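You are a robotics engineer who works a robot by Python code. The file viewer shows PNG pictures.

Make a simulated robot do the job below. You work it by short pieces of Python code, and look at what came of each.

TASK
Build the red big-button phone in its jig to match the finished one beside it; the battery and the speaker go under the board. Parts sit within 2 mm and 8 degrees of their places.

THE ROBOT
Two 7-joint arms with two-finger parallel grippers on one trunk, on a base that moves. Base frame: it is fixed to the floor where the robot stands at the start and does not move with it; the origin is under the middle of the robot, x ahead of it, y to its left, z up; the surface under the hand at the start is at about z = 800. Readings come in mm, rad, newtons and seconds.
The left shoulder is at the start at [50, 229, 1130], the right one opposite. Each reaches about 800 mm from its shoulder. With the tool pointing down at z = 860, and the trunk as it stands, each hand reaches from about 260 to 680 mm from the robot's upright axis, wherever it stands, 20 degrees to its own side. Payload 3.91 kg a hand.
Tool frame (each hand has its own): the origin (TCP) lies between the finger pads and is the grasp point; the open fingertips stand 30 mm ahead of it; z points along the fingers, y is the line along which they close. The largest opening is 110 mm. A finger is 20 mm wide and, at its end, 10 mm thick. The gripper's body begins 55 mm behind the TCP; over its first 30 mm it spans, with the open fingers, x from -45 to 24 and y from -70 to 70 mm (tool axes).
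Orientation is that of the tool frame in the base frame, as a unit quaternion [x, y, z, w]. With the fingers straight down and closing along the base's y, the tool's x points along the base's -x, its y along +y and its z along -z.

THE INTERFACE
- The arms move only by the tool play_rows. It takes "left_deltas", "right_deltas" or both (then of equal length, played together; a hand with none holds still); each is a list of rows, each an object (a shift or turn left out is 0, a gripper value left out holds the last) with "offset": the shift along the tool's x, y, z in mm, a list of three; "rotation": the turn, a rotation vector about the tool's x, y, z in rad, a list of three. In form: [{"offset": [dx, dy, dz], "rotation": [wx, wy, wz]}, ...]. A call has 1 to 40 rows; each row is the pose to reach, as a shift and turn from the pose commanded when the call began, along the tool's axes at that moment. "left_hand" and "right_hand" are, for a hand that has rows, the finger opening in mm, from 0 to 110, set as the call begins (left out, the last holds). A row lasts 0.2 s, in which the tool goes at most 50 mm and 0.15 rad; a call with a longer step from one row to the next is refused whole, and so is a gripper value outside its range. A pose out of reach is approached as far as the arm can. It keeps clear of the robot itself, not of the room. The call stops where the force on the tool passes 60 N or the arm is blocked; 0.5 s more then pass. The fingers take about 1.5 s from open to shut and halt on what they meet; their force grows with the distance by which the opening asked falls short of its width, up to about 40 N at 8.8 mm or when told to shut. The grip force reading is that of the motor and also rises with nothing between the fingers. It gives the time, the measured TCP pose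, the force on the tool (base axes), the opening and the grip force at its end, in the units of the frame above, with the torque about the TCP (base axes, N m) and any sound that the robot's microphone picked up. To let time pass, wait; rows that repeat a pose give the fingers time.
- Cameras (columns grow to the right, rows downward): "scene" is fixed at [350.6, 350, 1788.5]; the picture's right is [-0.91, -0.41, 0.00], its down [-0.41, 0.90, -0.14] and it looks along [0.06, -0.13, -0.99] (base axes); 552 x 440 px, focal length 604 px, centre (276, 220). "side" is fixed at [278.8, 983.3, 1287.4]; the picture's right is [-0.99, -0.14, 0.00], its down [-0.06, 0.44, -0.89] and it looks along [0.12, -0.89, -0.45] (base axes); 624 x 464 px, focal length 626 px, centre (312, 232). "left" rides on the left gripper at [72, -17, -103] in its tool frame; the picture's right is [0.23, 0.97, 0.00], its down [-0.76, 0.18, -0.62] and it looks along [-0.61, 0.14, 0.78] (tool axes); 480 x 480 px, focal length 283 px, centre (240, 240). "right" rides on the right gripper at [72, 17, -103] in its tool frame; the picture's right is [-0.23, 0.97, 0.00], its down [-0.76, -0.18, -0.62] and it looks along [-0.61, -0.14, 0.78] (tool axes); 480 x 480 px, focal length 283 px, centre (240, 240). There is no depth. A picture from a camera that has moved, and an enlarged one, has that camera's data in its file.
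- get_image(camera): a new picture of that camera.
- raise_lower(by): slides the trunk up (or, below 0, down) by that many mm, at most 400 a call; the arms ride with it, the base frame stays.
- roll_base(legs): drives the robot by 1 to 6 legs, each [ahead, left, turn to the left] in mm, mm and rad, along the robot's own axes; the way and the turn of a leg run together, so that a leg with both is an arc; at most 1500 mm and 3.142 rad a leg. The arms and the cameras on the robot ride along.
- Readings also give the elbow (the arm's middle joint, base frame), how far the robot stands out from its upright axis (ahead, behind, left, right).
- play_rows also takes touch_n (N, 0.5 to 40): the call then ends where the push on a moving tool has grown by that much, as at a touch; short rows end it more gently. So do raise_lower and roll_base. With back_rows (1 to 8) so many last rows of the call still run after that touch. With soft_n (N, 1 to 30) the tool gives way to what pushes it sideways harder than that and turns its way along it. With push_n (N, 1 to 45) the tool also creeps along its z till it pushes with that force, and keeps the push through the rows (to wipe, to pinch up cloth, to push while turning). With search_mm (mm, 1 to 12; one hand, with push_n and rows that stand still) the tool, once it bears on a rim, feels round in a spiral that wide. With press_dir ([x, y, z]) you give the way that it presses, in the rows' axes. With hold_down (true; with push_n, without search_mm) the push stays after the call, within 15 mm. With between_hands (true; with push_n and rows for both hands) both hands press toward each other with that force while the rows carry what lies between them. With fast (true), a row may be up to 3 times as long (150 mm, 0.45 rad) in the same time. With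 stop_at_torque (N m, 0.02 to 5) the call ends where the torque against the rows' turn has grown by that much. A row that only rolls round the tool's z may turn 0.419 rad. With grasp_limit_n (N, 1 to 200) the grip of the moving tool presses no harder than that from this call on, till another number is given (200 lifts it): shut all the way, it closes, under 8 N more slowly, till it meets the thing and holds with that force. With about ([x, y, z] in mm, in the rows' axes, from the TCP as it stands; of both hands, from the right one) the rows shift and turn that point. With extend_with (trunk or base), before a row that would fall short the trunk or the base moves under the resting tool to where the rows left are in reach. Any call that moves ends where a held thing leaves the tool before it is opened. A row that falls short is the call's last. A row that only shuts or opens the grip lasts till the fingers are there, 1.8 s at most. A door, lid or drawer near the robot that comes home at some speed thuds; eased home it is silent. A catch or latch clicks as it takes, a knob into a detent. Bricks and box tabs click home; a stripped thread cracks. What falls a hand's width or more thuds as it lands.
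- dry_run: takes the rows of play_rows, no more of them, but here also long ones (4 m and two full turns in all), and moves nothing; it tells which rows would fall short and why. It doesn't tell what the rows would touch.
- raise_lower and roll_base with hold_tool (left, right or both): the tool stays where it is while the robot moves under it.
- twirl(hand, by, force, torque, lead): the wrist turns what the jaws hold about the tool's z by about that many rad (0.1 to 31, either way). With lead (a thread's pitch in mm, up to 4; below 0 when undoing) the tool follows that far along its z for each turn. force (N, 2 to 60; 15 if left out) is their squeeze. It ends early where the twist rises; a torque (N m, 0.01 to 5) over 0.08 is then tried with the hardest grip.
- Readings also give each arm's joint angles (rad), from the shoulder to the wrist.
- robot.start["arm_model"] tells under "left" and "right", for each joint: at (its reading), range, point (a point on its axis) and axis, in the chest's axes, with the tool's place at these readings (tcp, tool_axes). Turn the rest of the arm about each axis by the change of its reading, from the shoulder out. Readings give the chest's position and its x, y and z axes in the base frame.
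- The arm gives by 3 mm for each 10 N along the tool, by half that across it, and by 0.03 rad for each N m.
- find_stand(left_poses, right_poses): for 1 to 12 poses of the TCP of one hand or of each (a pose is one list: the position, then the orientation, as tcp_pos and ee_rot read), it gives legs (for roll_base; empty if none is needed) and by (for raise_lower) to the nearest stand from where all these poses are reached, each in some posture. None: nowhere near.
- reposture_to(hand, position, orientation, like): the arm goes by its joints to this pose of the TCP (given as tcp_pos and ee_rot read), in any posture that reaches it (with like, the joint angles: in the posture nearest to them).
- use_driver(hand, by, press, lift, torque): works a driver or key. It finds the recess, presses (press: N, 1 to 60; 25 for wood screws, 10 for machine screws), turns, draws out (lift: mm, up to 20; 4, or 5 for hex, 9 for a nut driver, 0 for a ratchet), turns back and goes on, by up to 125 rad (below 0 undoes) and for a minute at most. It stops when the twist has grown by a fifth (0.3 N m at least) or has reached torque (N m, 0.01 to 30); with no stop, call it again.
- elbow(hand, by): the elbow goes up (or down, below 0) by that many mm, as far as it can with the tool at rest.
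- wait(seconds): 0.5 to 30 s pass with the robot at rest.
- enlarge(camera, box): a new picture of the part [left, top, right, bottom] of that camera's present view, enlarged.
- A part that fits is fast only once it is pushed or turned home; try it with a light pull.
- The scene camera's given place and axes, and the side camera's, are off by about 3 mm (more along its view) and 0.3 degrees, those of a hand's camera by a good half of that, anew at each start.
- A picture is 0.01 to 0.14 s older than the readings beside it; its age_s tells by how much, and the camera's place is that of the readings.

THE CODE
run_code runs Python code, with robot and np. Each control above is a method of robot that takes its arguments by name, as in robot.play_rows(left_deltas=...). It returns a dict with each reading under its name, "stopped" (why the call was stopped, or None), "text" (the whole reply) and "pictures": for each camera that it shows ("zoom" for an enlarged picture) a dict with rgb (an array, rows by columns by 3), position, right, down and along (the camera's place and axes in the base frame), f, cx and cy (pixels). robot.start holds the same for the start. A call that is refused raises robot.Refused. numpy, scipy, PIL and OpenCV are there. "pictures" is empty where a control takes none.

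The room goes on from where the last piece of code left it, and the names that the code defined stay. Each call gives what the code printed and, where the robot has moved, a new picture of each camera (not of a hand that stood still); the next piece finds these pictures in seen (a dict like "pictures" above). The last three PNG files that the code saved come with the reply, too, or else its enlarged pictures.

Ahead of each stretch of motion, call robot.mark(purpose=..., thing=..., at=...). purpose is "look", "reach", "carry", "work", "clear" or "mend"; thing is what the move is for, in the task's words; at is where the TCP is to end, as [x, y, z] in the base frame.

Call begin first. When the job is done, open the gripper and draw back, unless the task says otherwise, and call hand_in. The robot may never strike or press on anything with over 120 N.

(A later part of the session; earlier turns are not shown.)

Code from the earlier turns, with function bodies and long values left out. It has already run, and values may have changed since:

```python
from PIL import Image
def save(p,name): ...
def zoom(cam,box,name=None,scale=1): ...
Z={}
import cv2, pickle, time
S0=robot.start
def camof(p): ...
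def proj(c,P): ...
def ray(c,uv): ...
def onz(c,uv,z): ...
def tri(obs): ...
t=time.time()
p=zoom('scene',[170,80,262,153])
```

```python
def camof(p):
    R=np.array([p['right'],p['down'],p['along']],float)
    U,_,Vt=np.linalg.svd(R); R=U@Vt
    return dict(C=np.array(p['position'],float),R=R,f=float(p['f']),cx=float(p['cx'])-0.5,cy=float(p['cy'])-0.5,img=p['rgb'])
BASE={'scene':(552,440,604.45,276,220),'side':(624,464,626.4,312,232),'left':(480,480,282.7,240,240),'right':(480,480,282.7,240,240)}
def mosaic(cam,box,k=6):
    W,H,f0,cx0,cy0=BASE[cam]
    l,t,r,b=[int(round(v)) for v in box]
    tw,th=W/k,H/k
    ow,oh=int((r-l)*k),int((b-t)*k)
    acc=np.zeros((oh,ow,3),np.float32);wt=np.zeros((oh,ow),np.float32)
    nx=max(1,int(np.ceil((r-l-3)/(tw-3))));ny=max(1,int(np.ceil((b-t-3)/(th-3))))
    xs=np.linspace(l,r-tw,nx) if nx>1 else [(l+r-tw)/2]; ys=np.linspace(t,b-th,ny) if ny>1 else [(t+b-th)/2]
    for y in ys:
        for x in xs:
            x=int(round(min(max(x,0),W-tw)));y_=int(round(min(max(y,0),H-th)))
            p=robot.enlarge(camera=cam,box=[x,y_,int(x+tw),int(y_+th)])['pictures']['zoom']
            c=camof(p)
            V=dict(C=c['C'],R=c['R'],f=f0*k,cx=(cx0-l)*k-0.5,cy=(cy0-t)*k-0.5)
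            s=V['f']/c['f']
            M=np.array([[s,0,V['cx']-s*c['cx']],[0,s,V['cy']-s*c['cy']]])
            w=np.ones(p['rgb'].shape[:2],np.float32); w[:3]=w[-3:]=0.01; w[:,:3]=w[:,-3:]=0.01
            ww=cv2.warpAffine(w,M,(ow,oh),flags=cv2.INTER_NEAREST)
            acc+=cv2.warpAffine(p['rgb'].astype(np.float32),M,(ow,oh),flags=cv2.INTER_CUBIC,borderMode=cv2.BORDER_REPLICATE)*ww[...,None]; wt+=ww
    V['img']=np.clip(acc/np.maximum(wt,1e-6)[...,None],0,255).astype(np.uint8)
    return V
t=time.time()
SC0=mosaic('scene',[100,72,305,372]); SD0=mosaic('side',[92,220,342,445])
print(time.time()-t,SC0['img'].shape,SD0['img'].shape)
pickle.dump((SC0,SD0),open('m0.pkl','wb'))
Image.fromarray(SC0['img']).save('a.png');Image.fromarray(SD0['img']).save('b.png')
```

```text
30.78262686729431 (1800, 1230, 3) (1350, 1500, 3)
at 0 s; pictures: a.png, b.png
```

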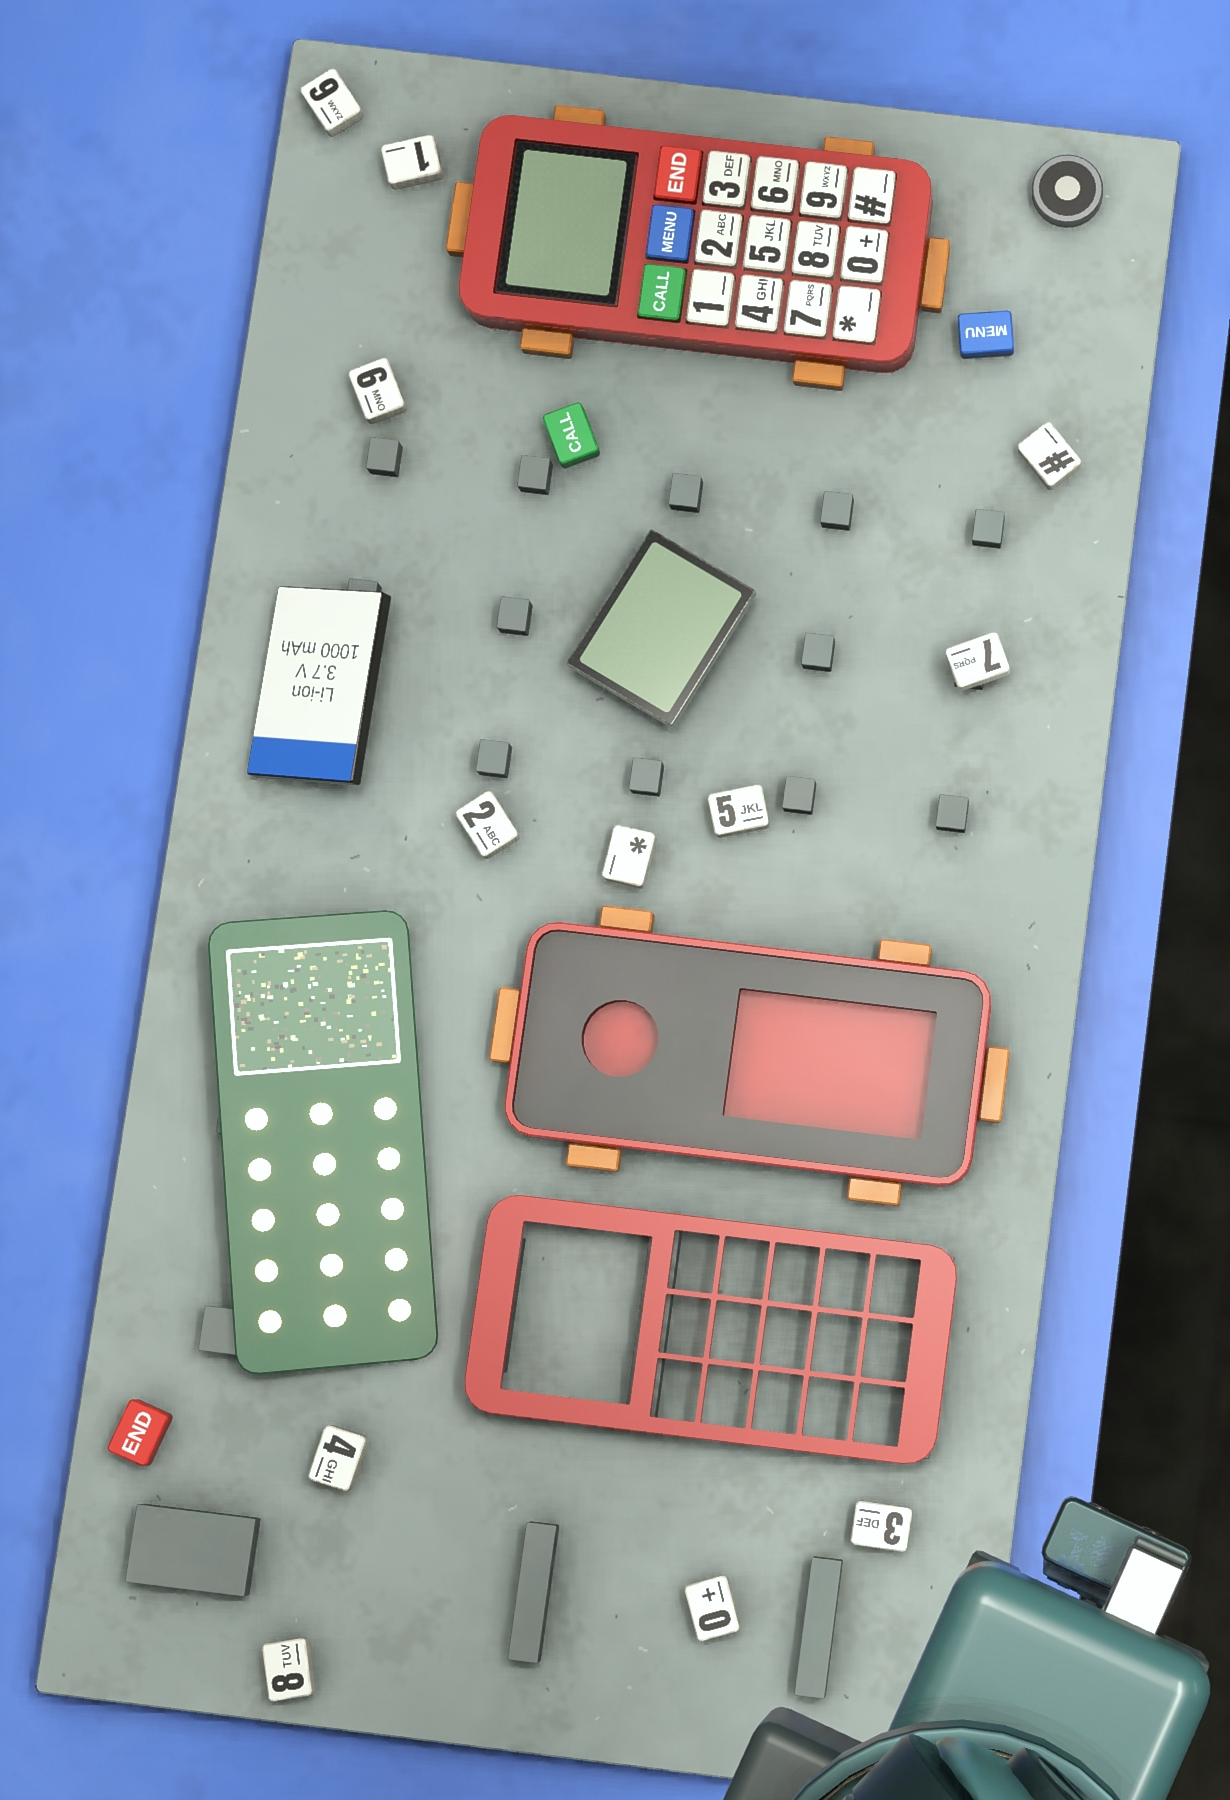

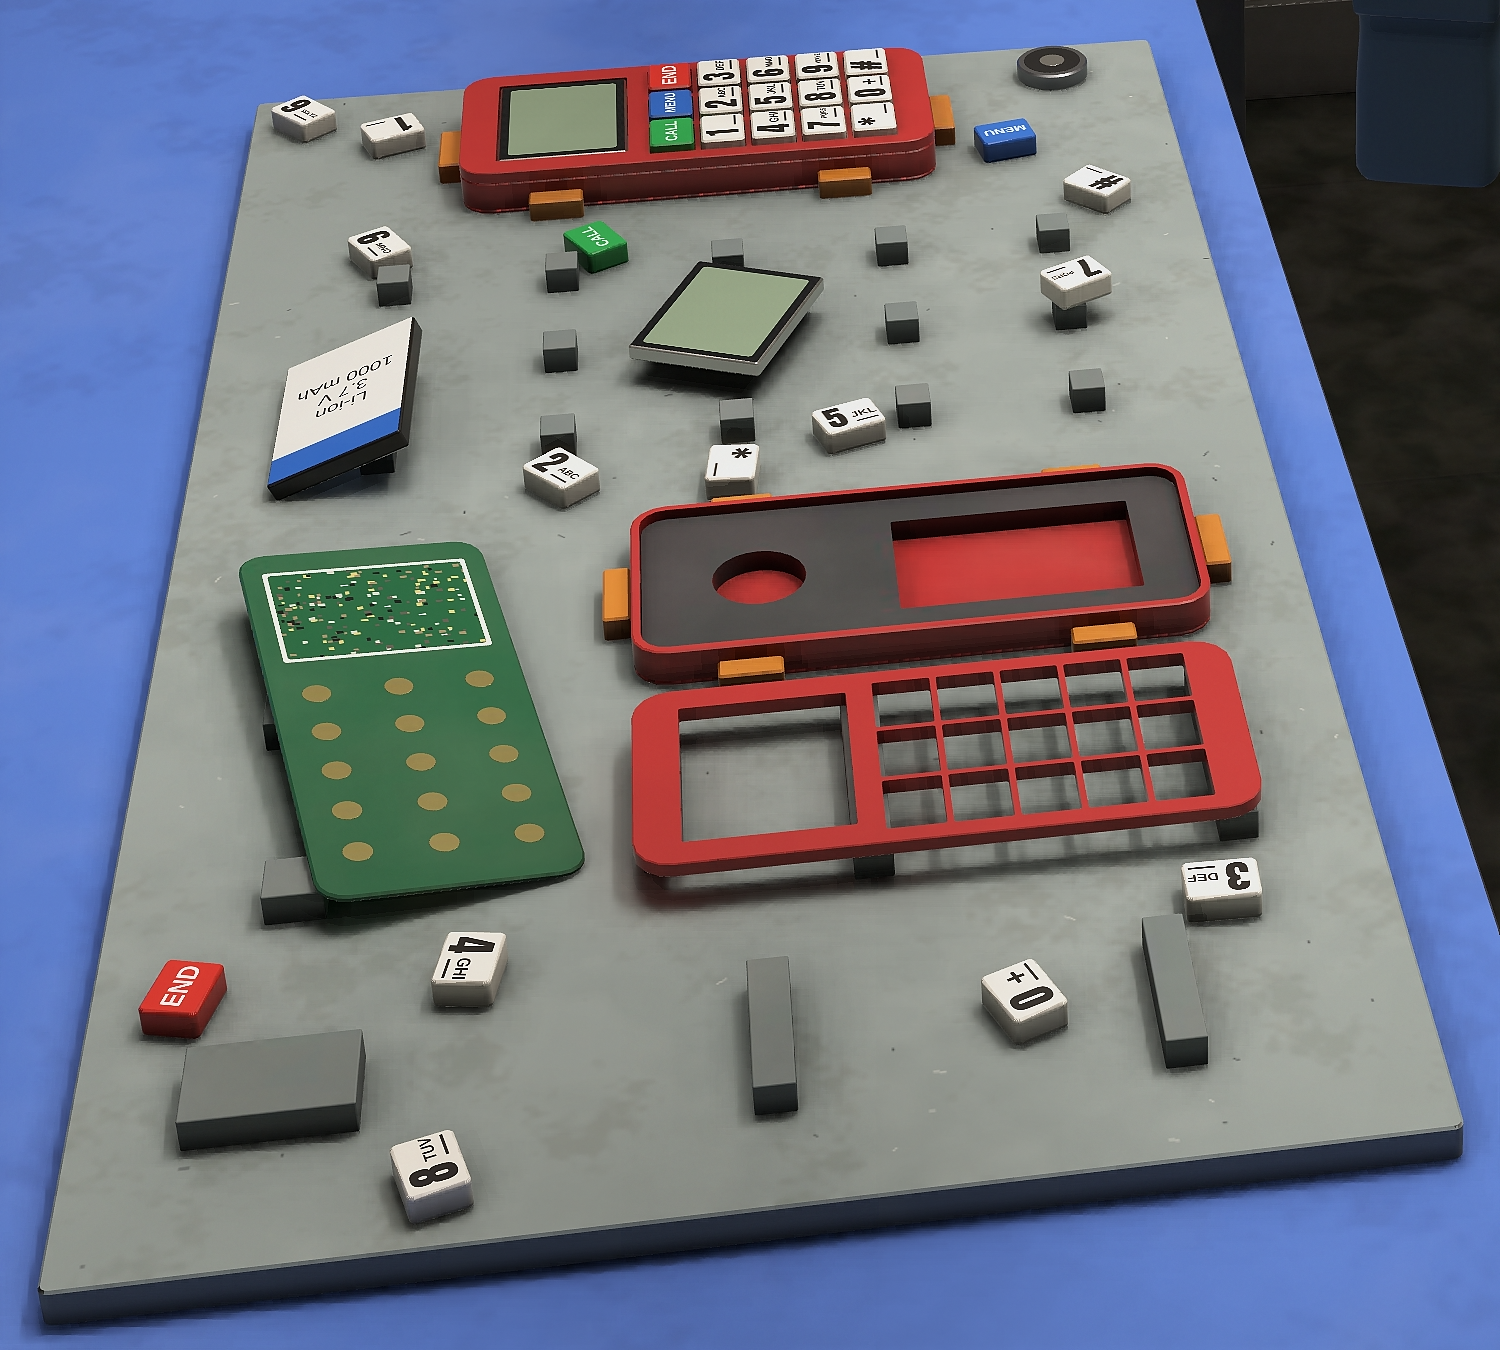

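```python
pts={'matFL':((294,41),(258,104)),'matFR':((1179,143),(1147,41)),'matNL':((38,1690),(40,1289)),
'pad11':((256,1119),(316,693)),'pad13':((385,1108),(479,679)),'pad51':((270,1321),(357,851)),'pad53':((399,1310),(529,832)),
'bat1':((280,587),(288,368)),'bat2':((381,592),(412,318)),'bat3':((353,781),(402,431)),'bat4':((248,773),(268,484)),
'dis1':((652,531),(703,262)),'dis2':((754,592),(822,277)),'dis3':((669,724),(757,364)),'dis4':((569,661),(630,346)),
'cov1':((524,1221),(679,708)),'cov2':((652,1237),(846,693)),'cov3':((630,1403),(858,824)),'cov4':((502,1388),(683,841)),'cov5':((920,1260),(1183,654)),'cov6':((898,1446),(1214,795)),
'bp1':((740,989),(891,521)),'bp2':((937,1012),(1127,502)),'bp3':((921,1138),(1144,586)),'bp4':((723,1114),(901,608)),
'spk':((1067,188),(1051,59)),'star':((638,846),(741,454)),'mstar':((848,323),(866,121)),
'md1':((515,140),(500,86)),'md2':((638,152),(626,78)),'md3':((618,305),(627,152)),'md4':((494,291),(497,160)),
'blk1':((137,1504),(187,1046)),'blk2':((255,1517),(362,1030)),'blk3':((245,1595),(355,1103)),'blk4':((127,1581),(177,1122)),
}
PP={}
for k,(a,b) in pts.items():
    P,e=tri([(SC0,a),(SD0,b)]);PP[k]=P;print(k,P,e)
```

```text
matFL [703.58  92.41 805.54] [1.15 1.15]
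matFR [463.18  17.12 805.13] [1.31 1.31]
matNL [565.23 531.19 807.42] [0.4 0.4]
pad11 [576.67 371.1  816.91] [0.54 0.54]
pad13 [547.52 354.3  811.4 ] [0.56 0.56]
pad51 [550.05 418.08 815.18] [0.48 0.48]
pad53 [520.75 401.61 810.29] [0.44 0.44]
bat1 [636.62 236.73 810.99] [1.04 1.04]
bat2 [607.3  227.97 822.46] [0.75 0.75]
bat3 [591.49 278.06 822.53] [0.62 0.62]
bat4 [621.69 287.01 810.99] [0.8 0.8]
dis1 [548.28 181.33 816.67] [0.62 0.62]
dis2 [515.79 185.53 817.22] [0.94 0.94]
dis3 [521.18 228.17 816.74] [0.54 0.54]
dis4 [553.97 223.56 816.32] [0.96 0.96]
cov1 [499.38 366.3  817.42] [0.55 0.55]
cov2 [466.34 356.14 817.26] [0.46 0.46]
cov3 [453.11 398.27 817.02] [0.45 0.45]
cov4 [485.88 408.63 817.28] [0.6 0.6]
cov5 [398.63 332.4  817.15] [0.51 0.51]
cov6 [383.89 379.44 817.23] [0.76 0.76]
bp1 [473.69 285.96 813.65] [0.81 0.81]
bp2 [422.42 269.73 812.94] [0.66 0.66]
bp3 [412.36 302.52 812.99] [0.77 0.77]
bp4 [463.6  318.49 813.16] [0.71 0.71]
spk [485.9   43.87 810.86] [1.39 1.39]
star [515.64 261.76 812.66] [0.86 0.86]
mstar [523.71 106.83 820.51] [1.26 1.26]
md1 [630.3   96.47 818.41] [1.09 1.09]
md2 [597.82  85.38 817.64] [1.1 1.1]
md3 [584.38 127.43 817.35] [1.18 1.18]
md4 [616.99 137.99 818.08] [0.98 0.98]
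blk1 [561.2  475.89 814.14] [0.3 0.3]
blk2 [531.27 466.22 813.24] [0.21 0.21]
blk3 [524.95 485.6  813.61] [0.44 0.44]
blk4 [554.9  495.06 813.85] [0.38 0.38]
at 0 s; pictures: none, as the robot has not moved
```

```python
p=zoom('side',[270,120,400,260],'a.png',2)
p=zoom('left',[0,100,200,280],'b.png',2)
p=zoom('left',[290,160,470,330],'c.png',2)
```

```text
at 0 s; pictures: a.png, b.png, c.png
```

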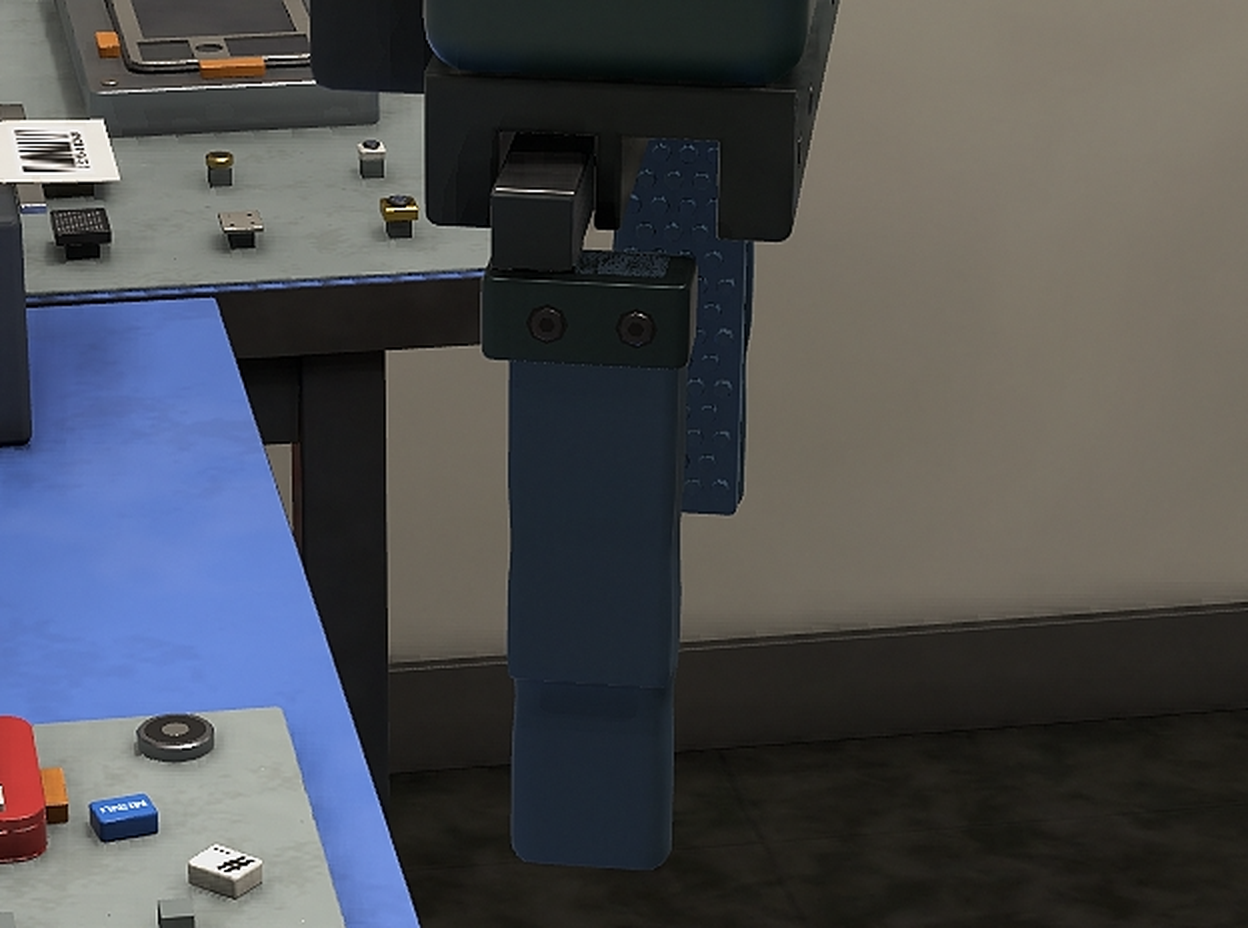

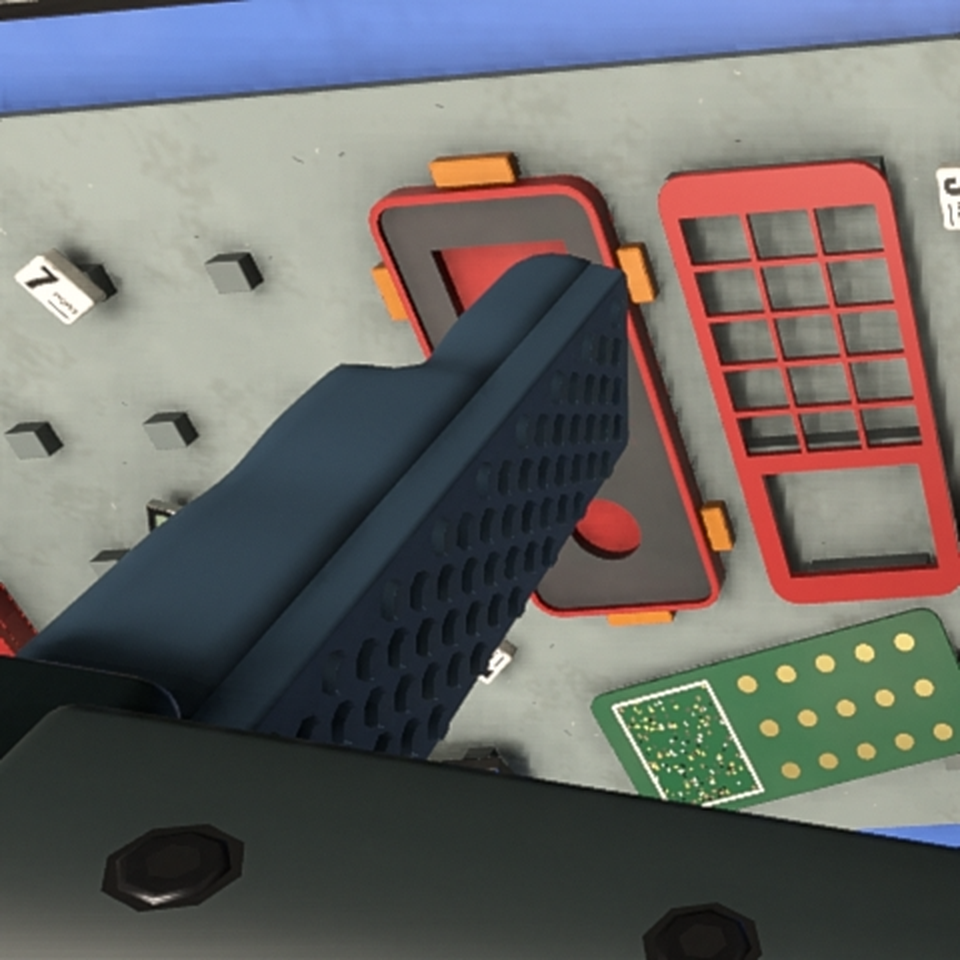

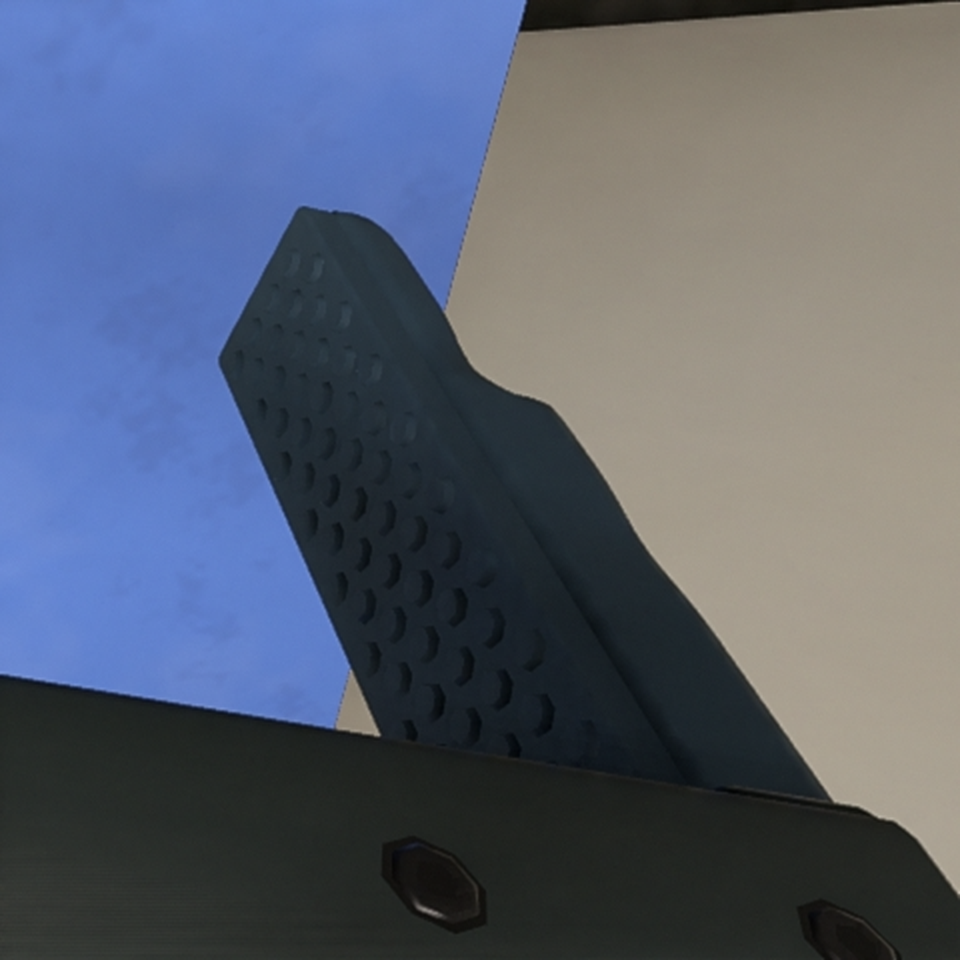

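```python
def crop(c,box,name,s=3):
    l,t,r,b=box
    im=c['img'][t:b,l:r]
    im=cv2.resize(im,None,fx=s,fy=s,interpolation=cv2.INTER_CUBIC)
    im=(255*(im/255.)**0.6).astype(np.uint8)
    Image.fromarray(im).save(name)
crop(SD0,[590,600,960,930],'a.png',3)
crop(SD0,[1000,440,1320,880],'b.png',3)
crop(SD0,[420,30,980,240],'c.png',3)
```

```text
at 0 s; pictures: a.png, b.png, c.png
```

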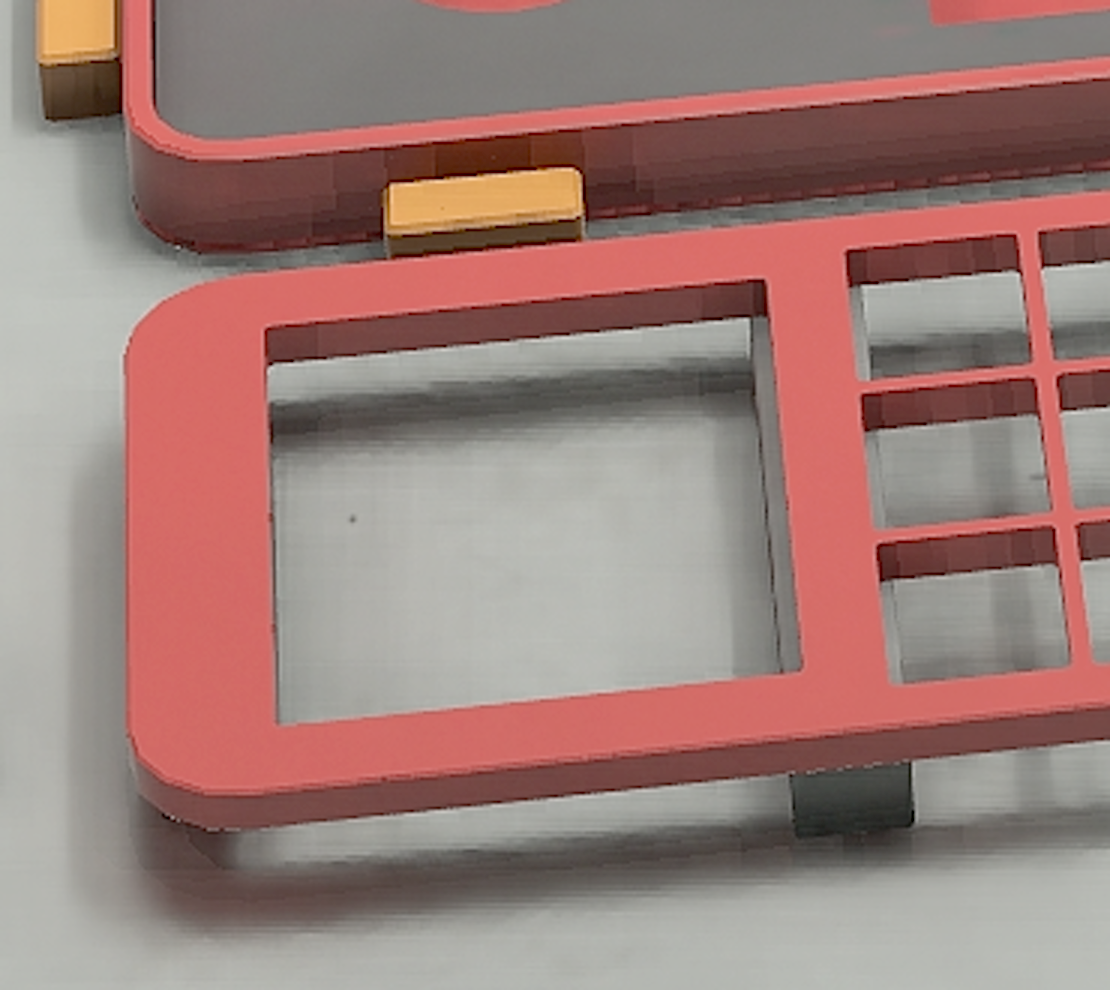

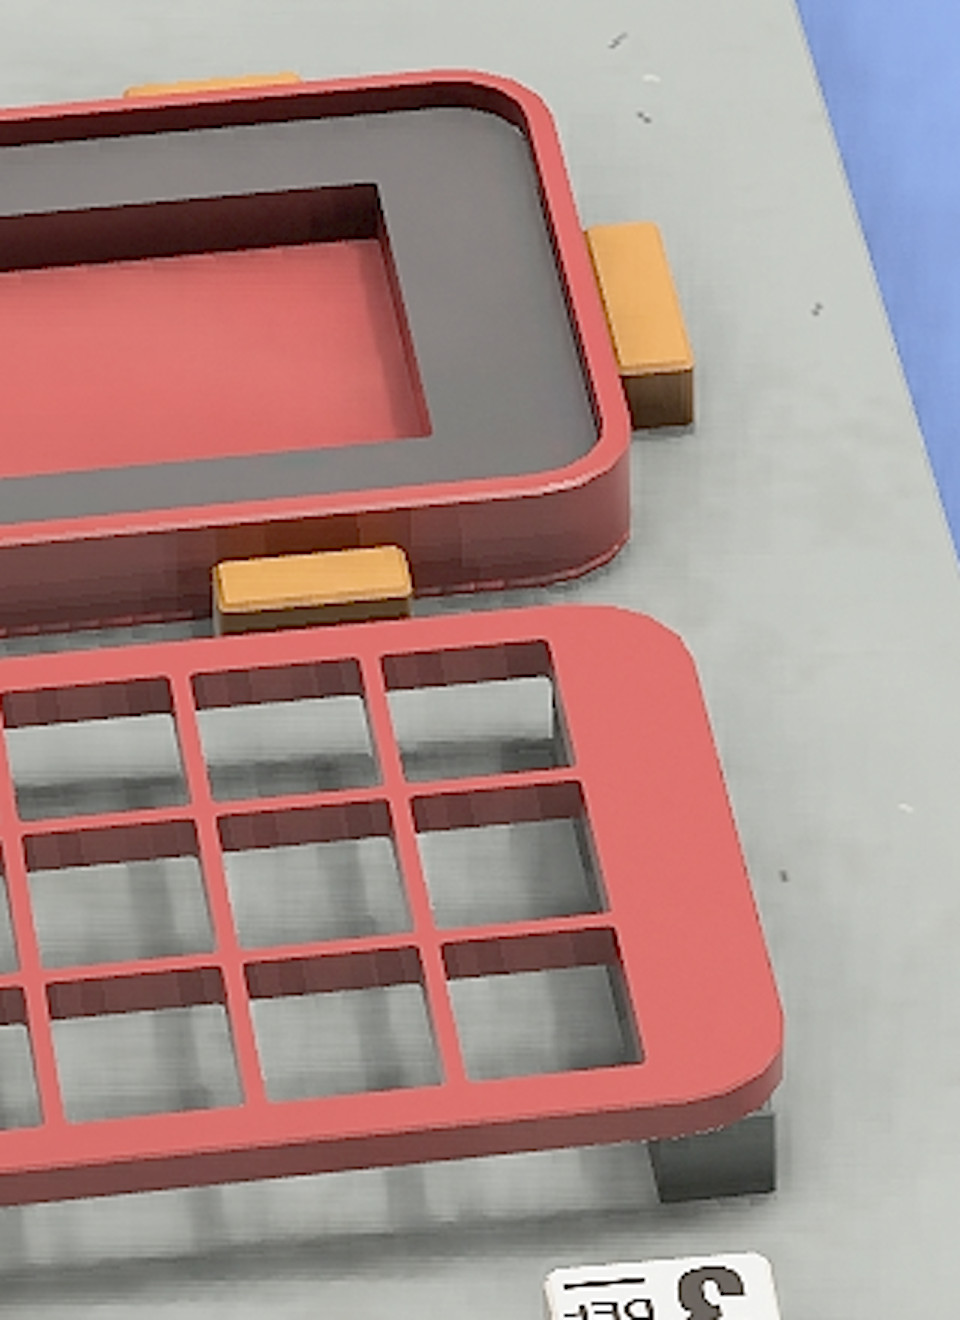

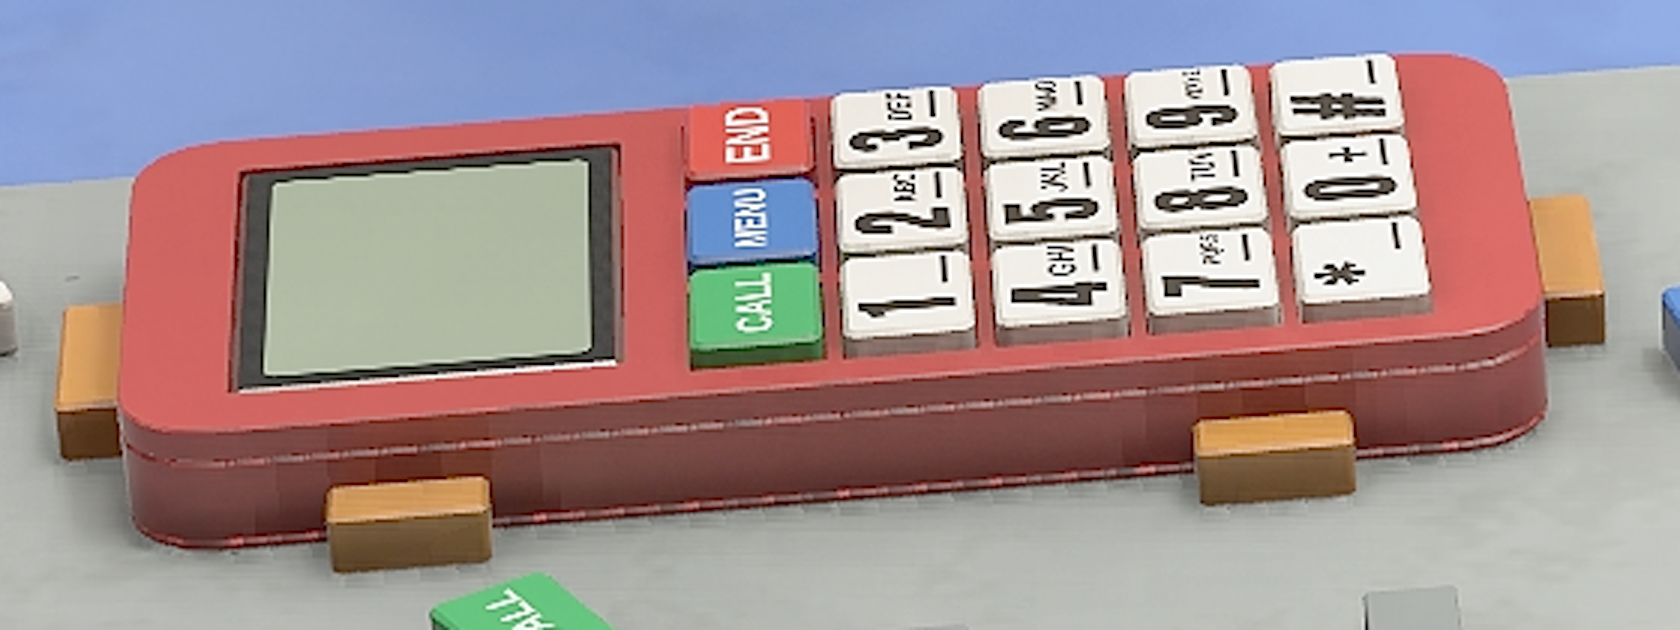

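```python
L0=mosaic('left',[0,85,275,270]); R0=mosaic('right',[230,0,480,250])
pickle.dump((L0,R0),open('m1.pkl','wb'))
Image.fromarray(L0['img']).save('a.png');Image.fromarray(R0['img']).save('b.png')
crop(L0,[800,500,1250,820],'c.png',3)
```

```text
at 0 s; pictures: a.png, b.png, c.png
```

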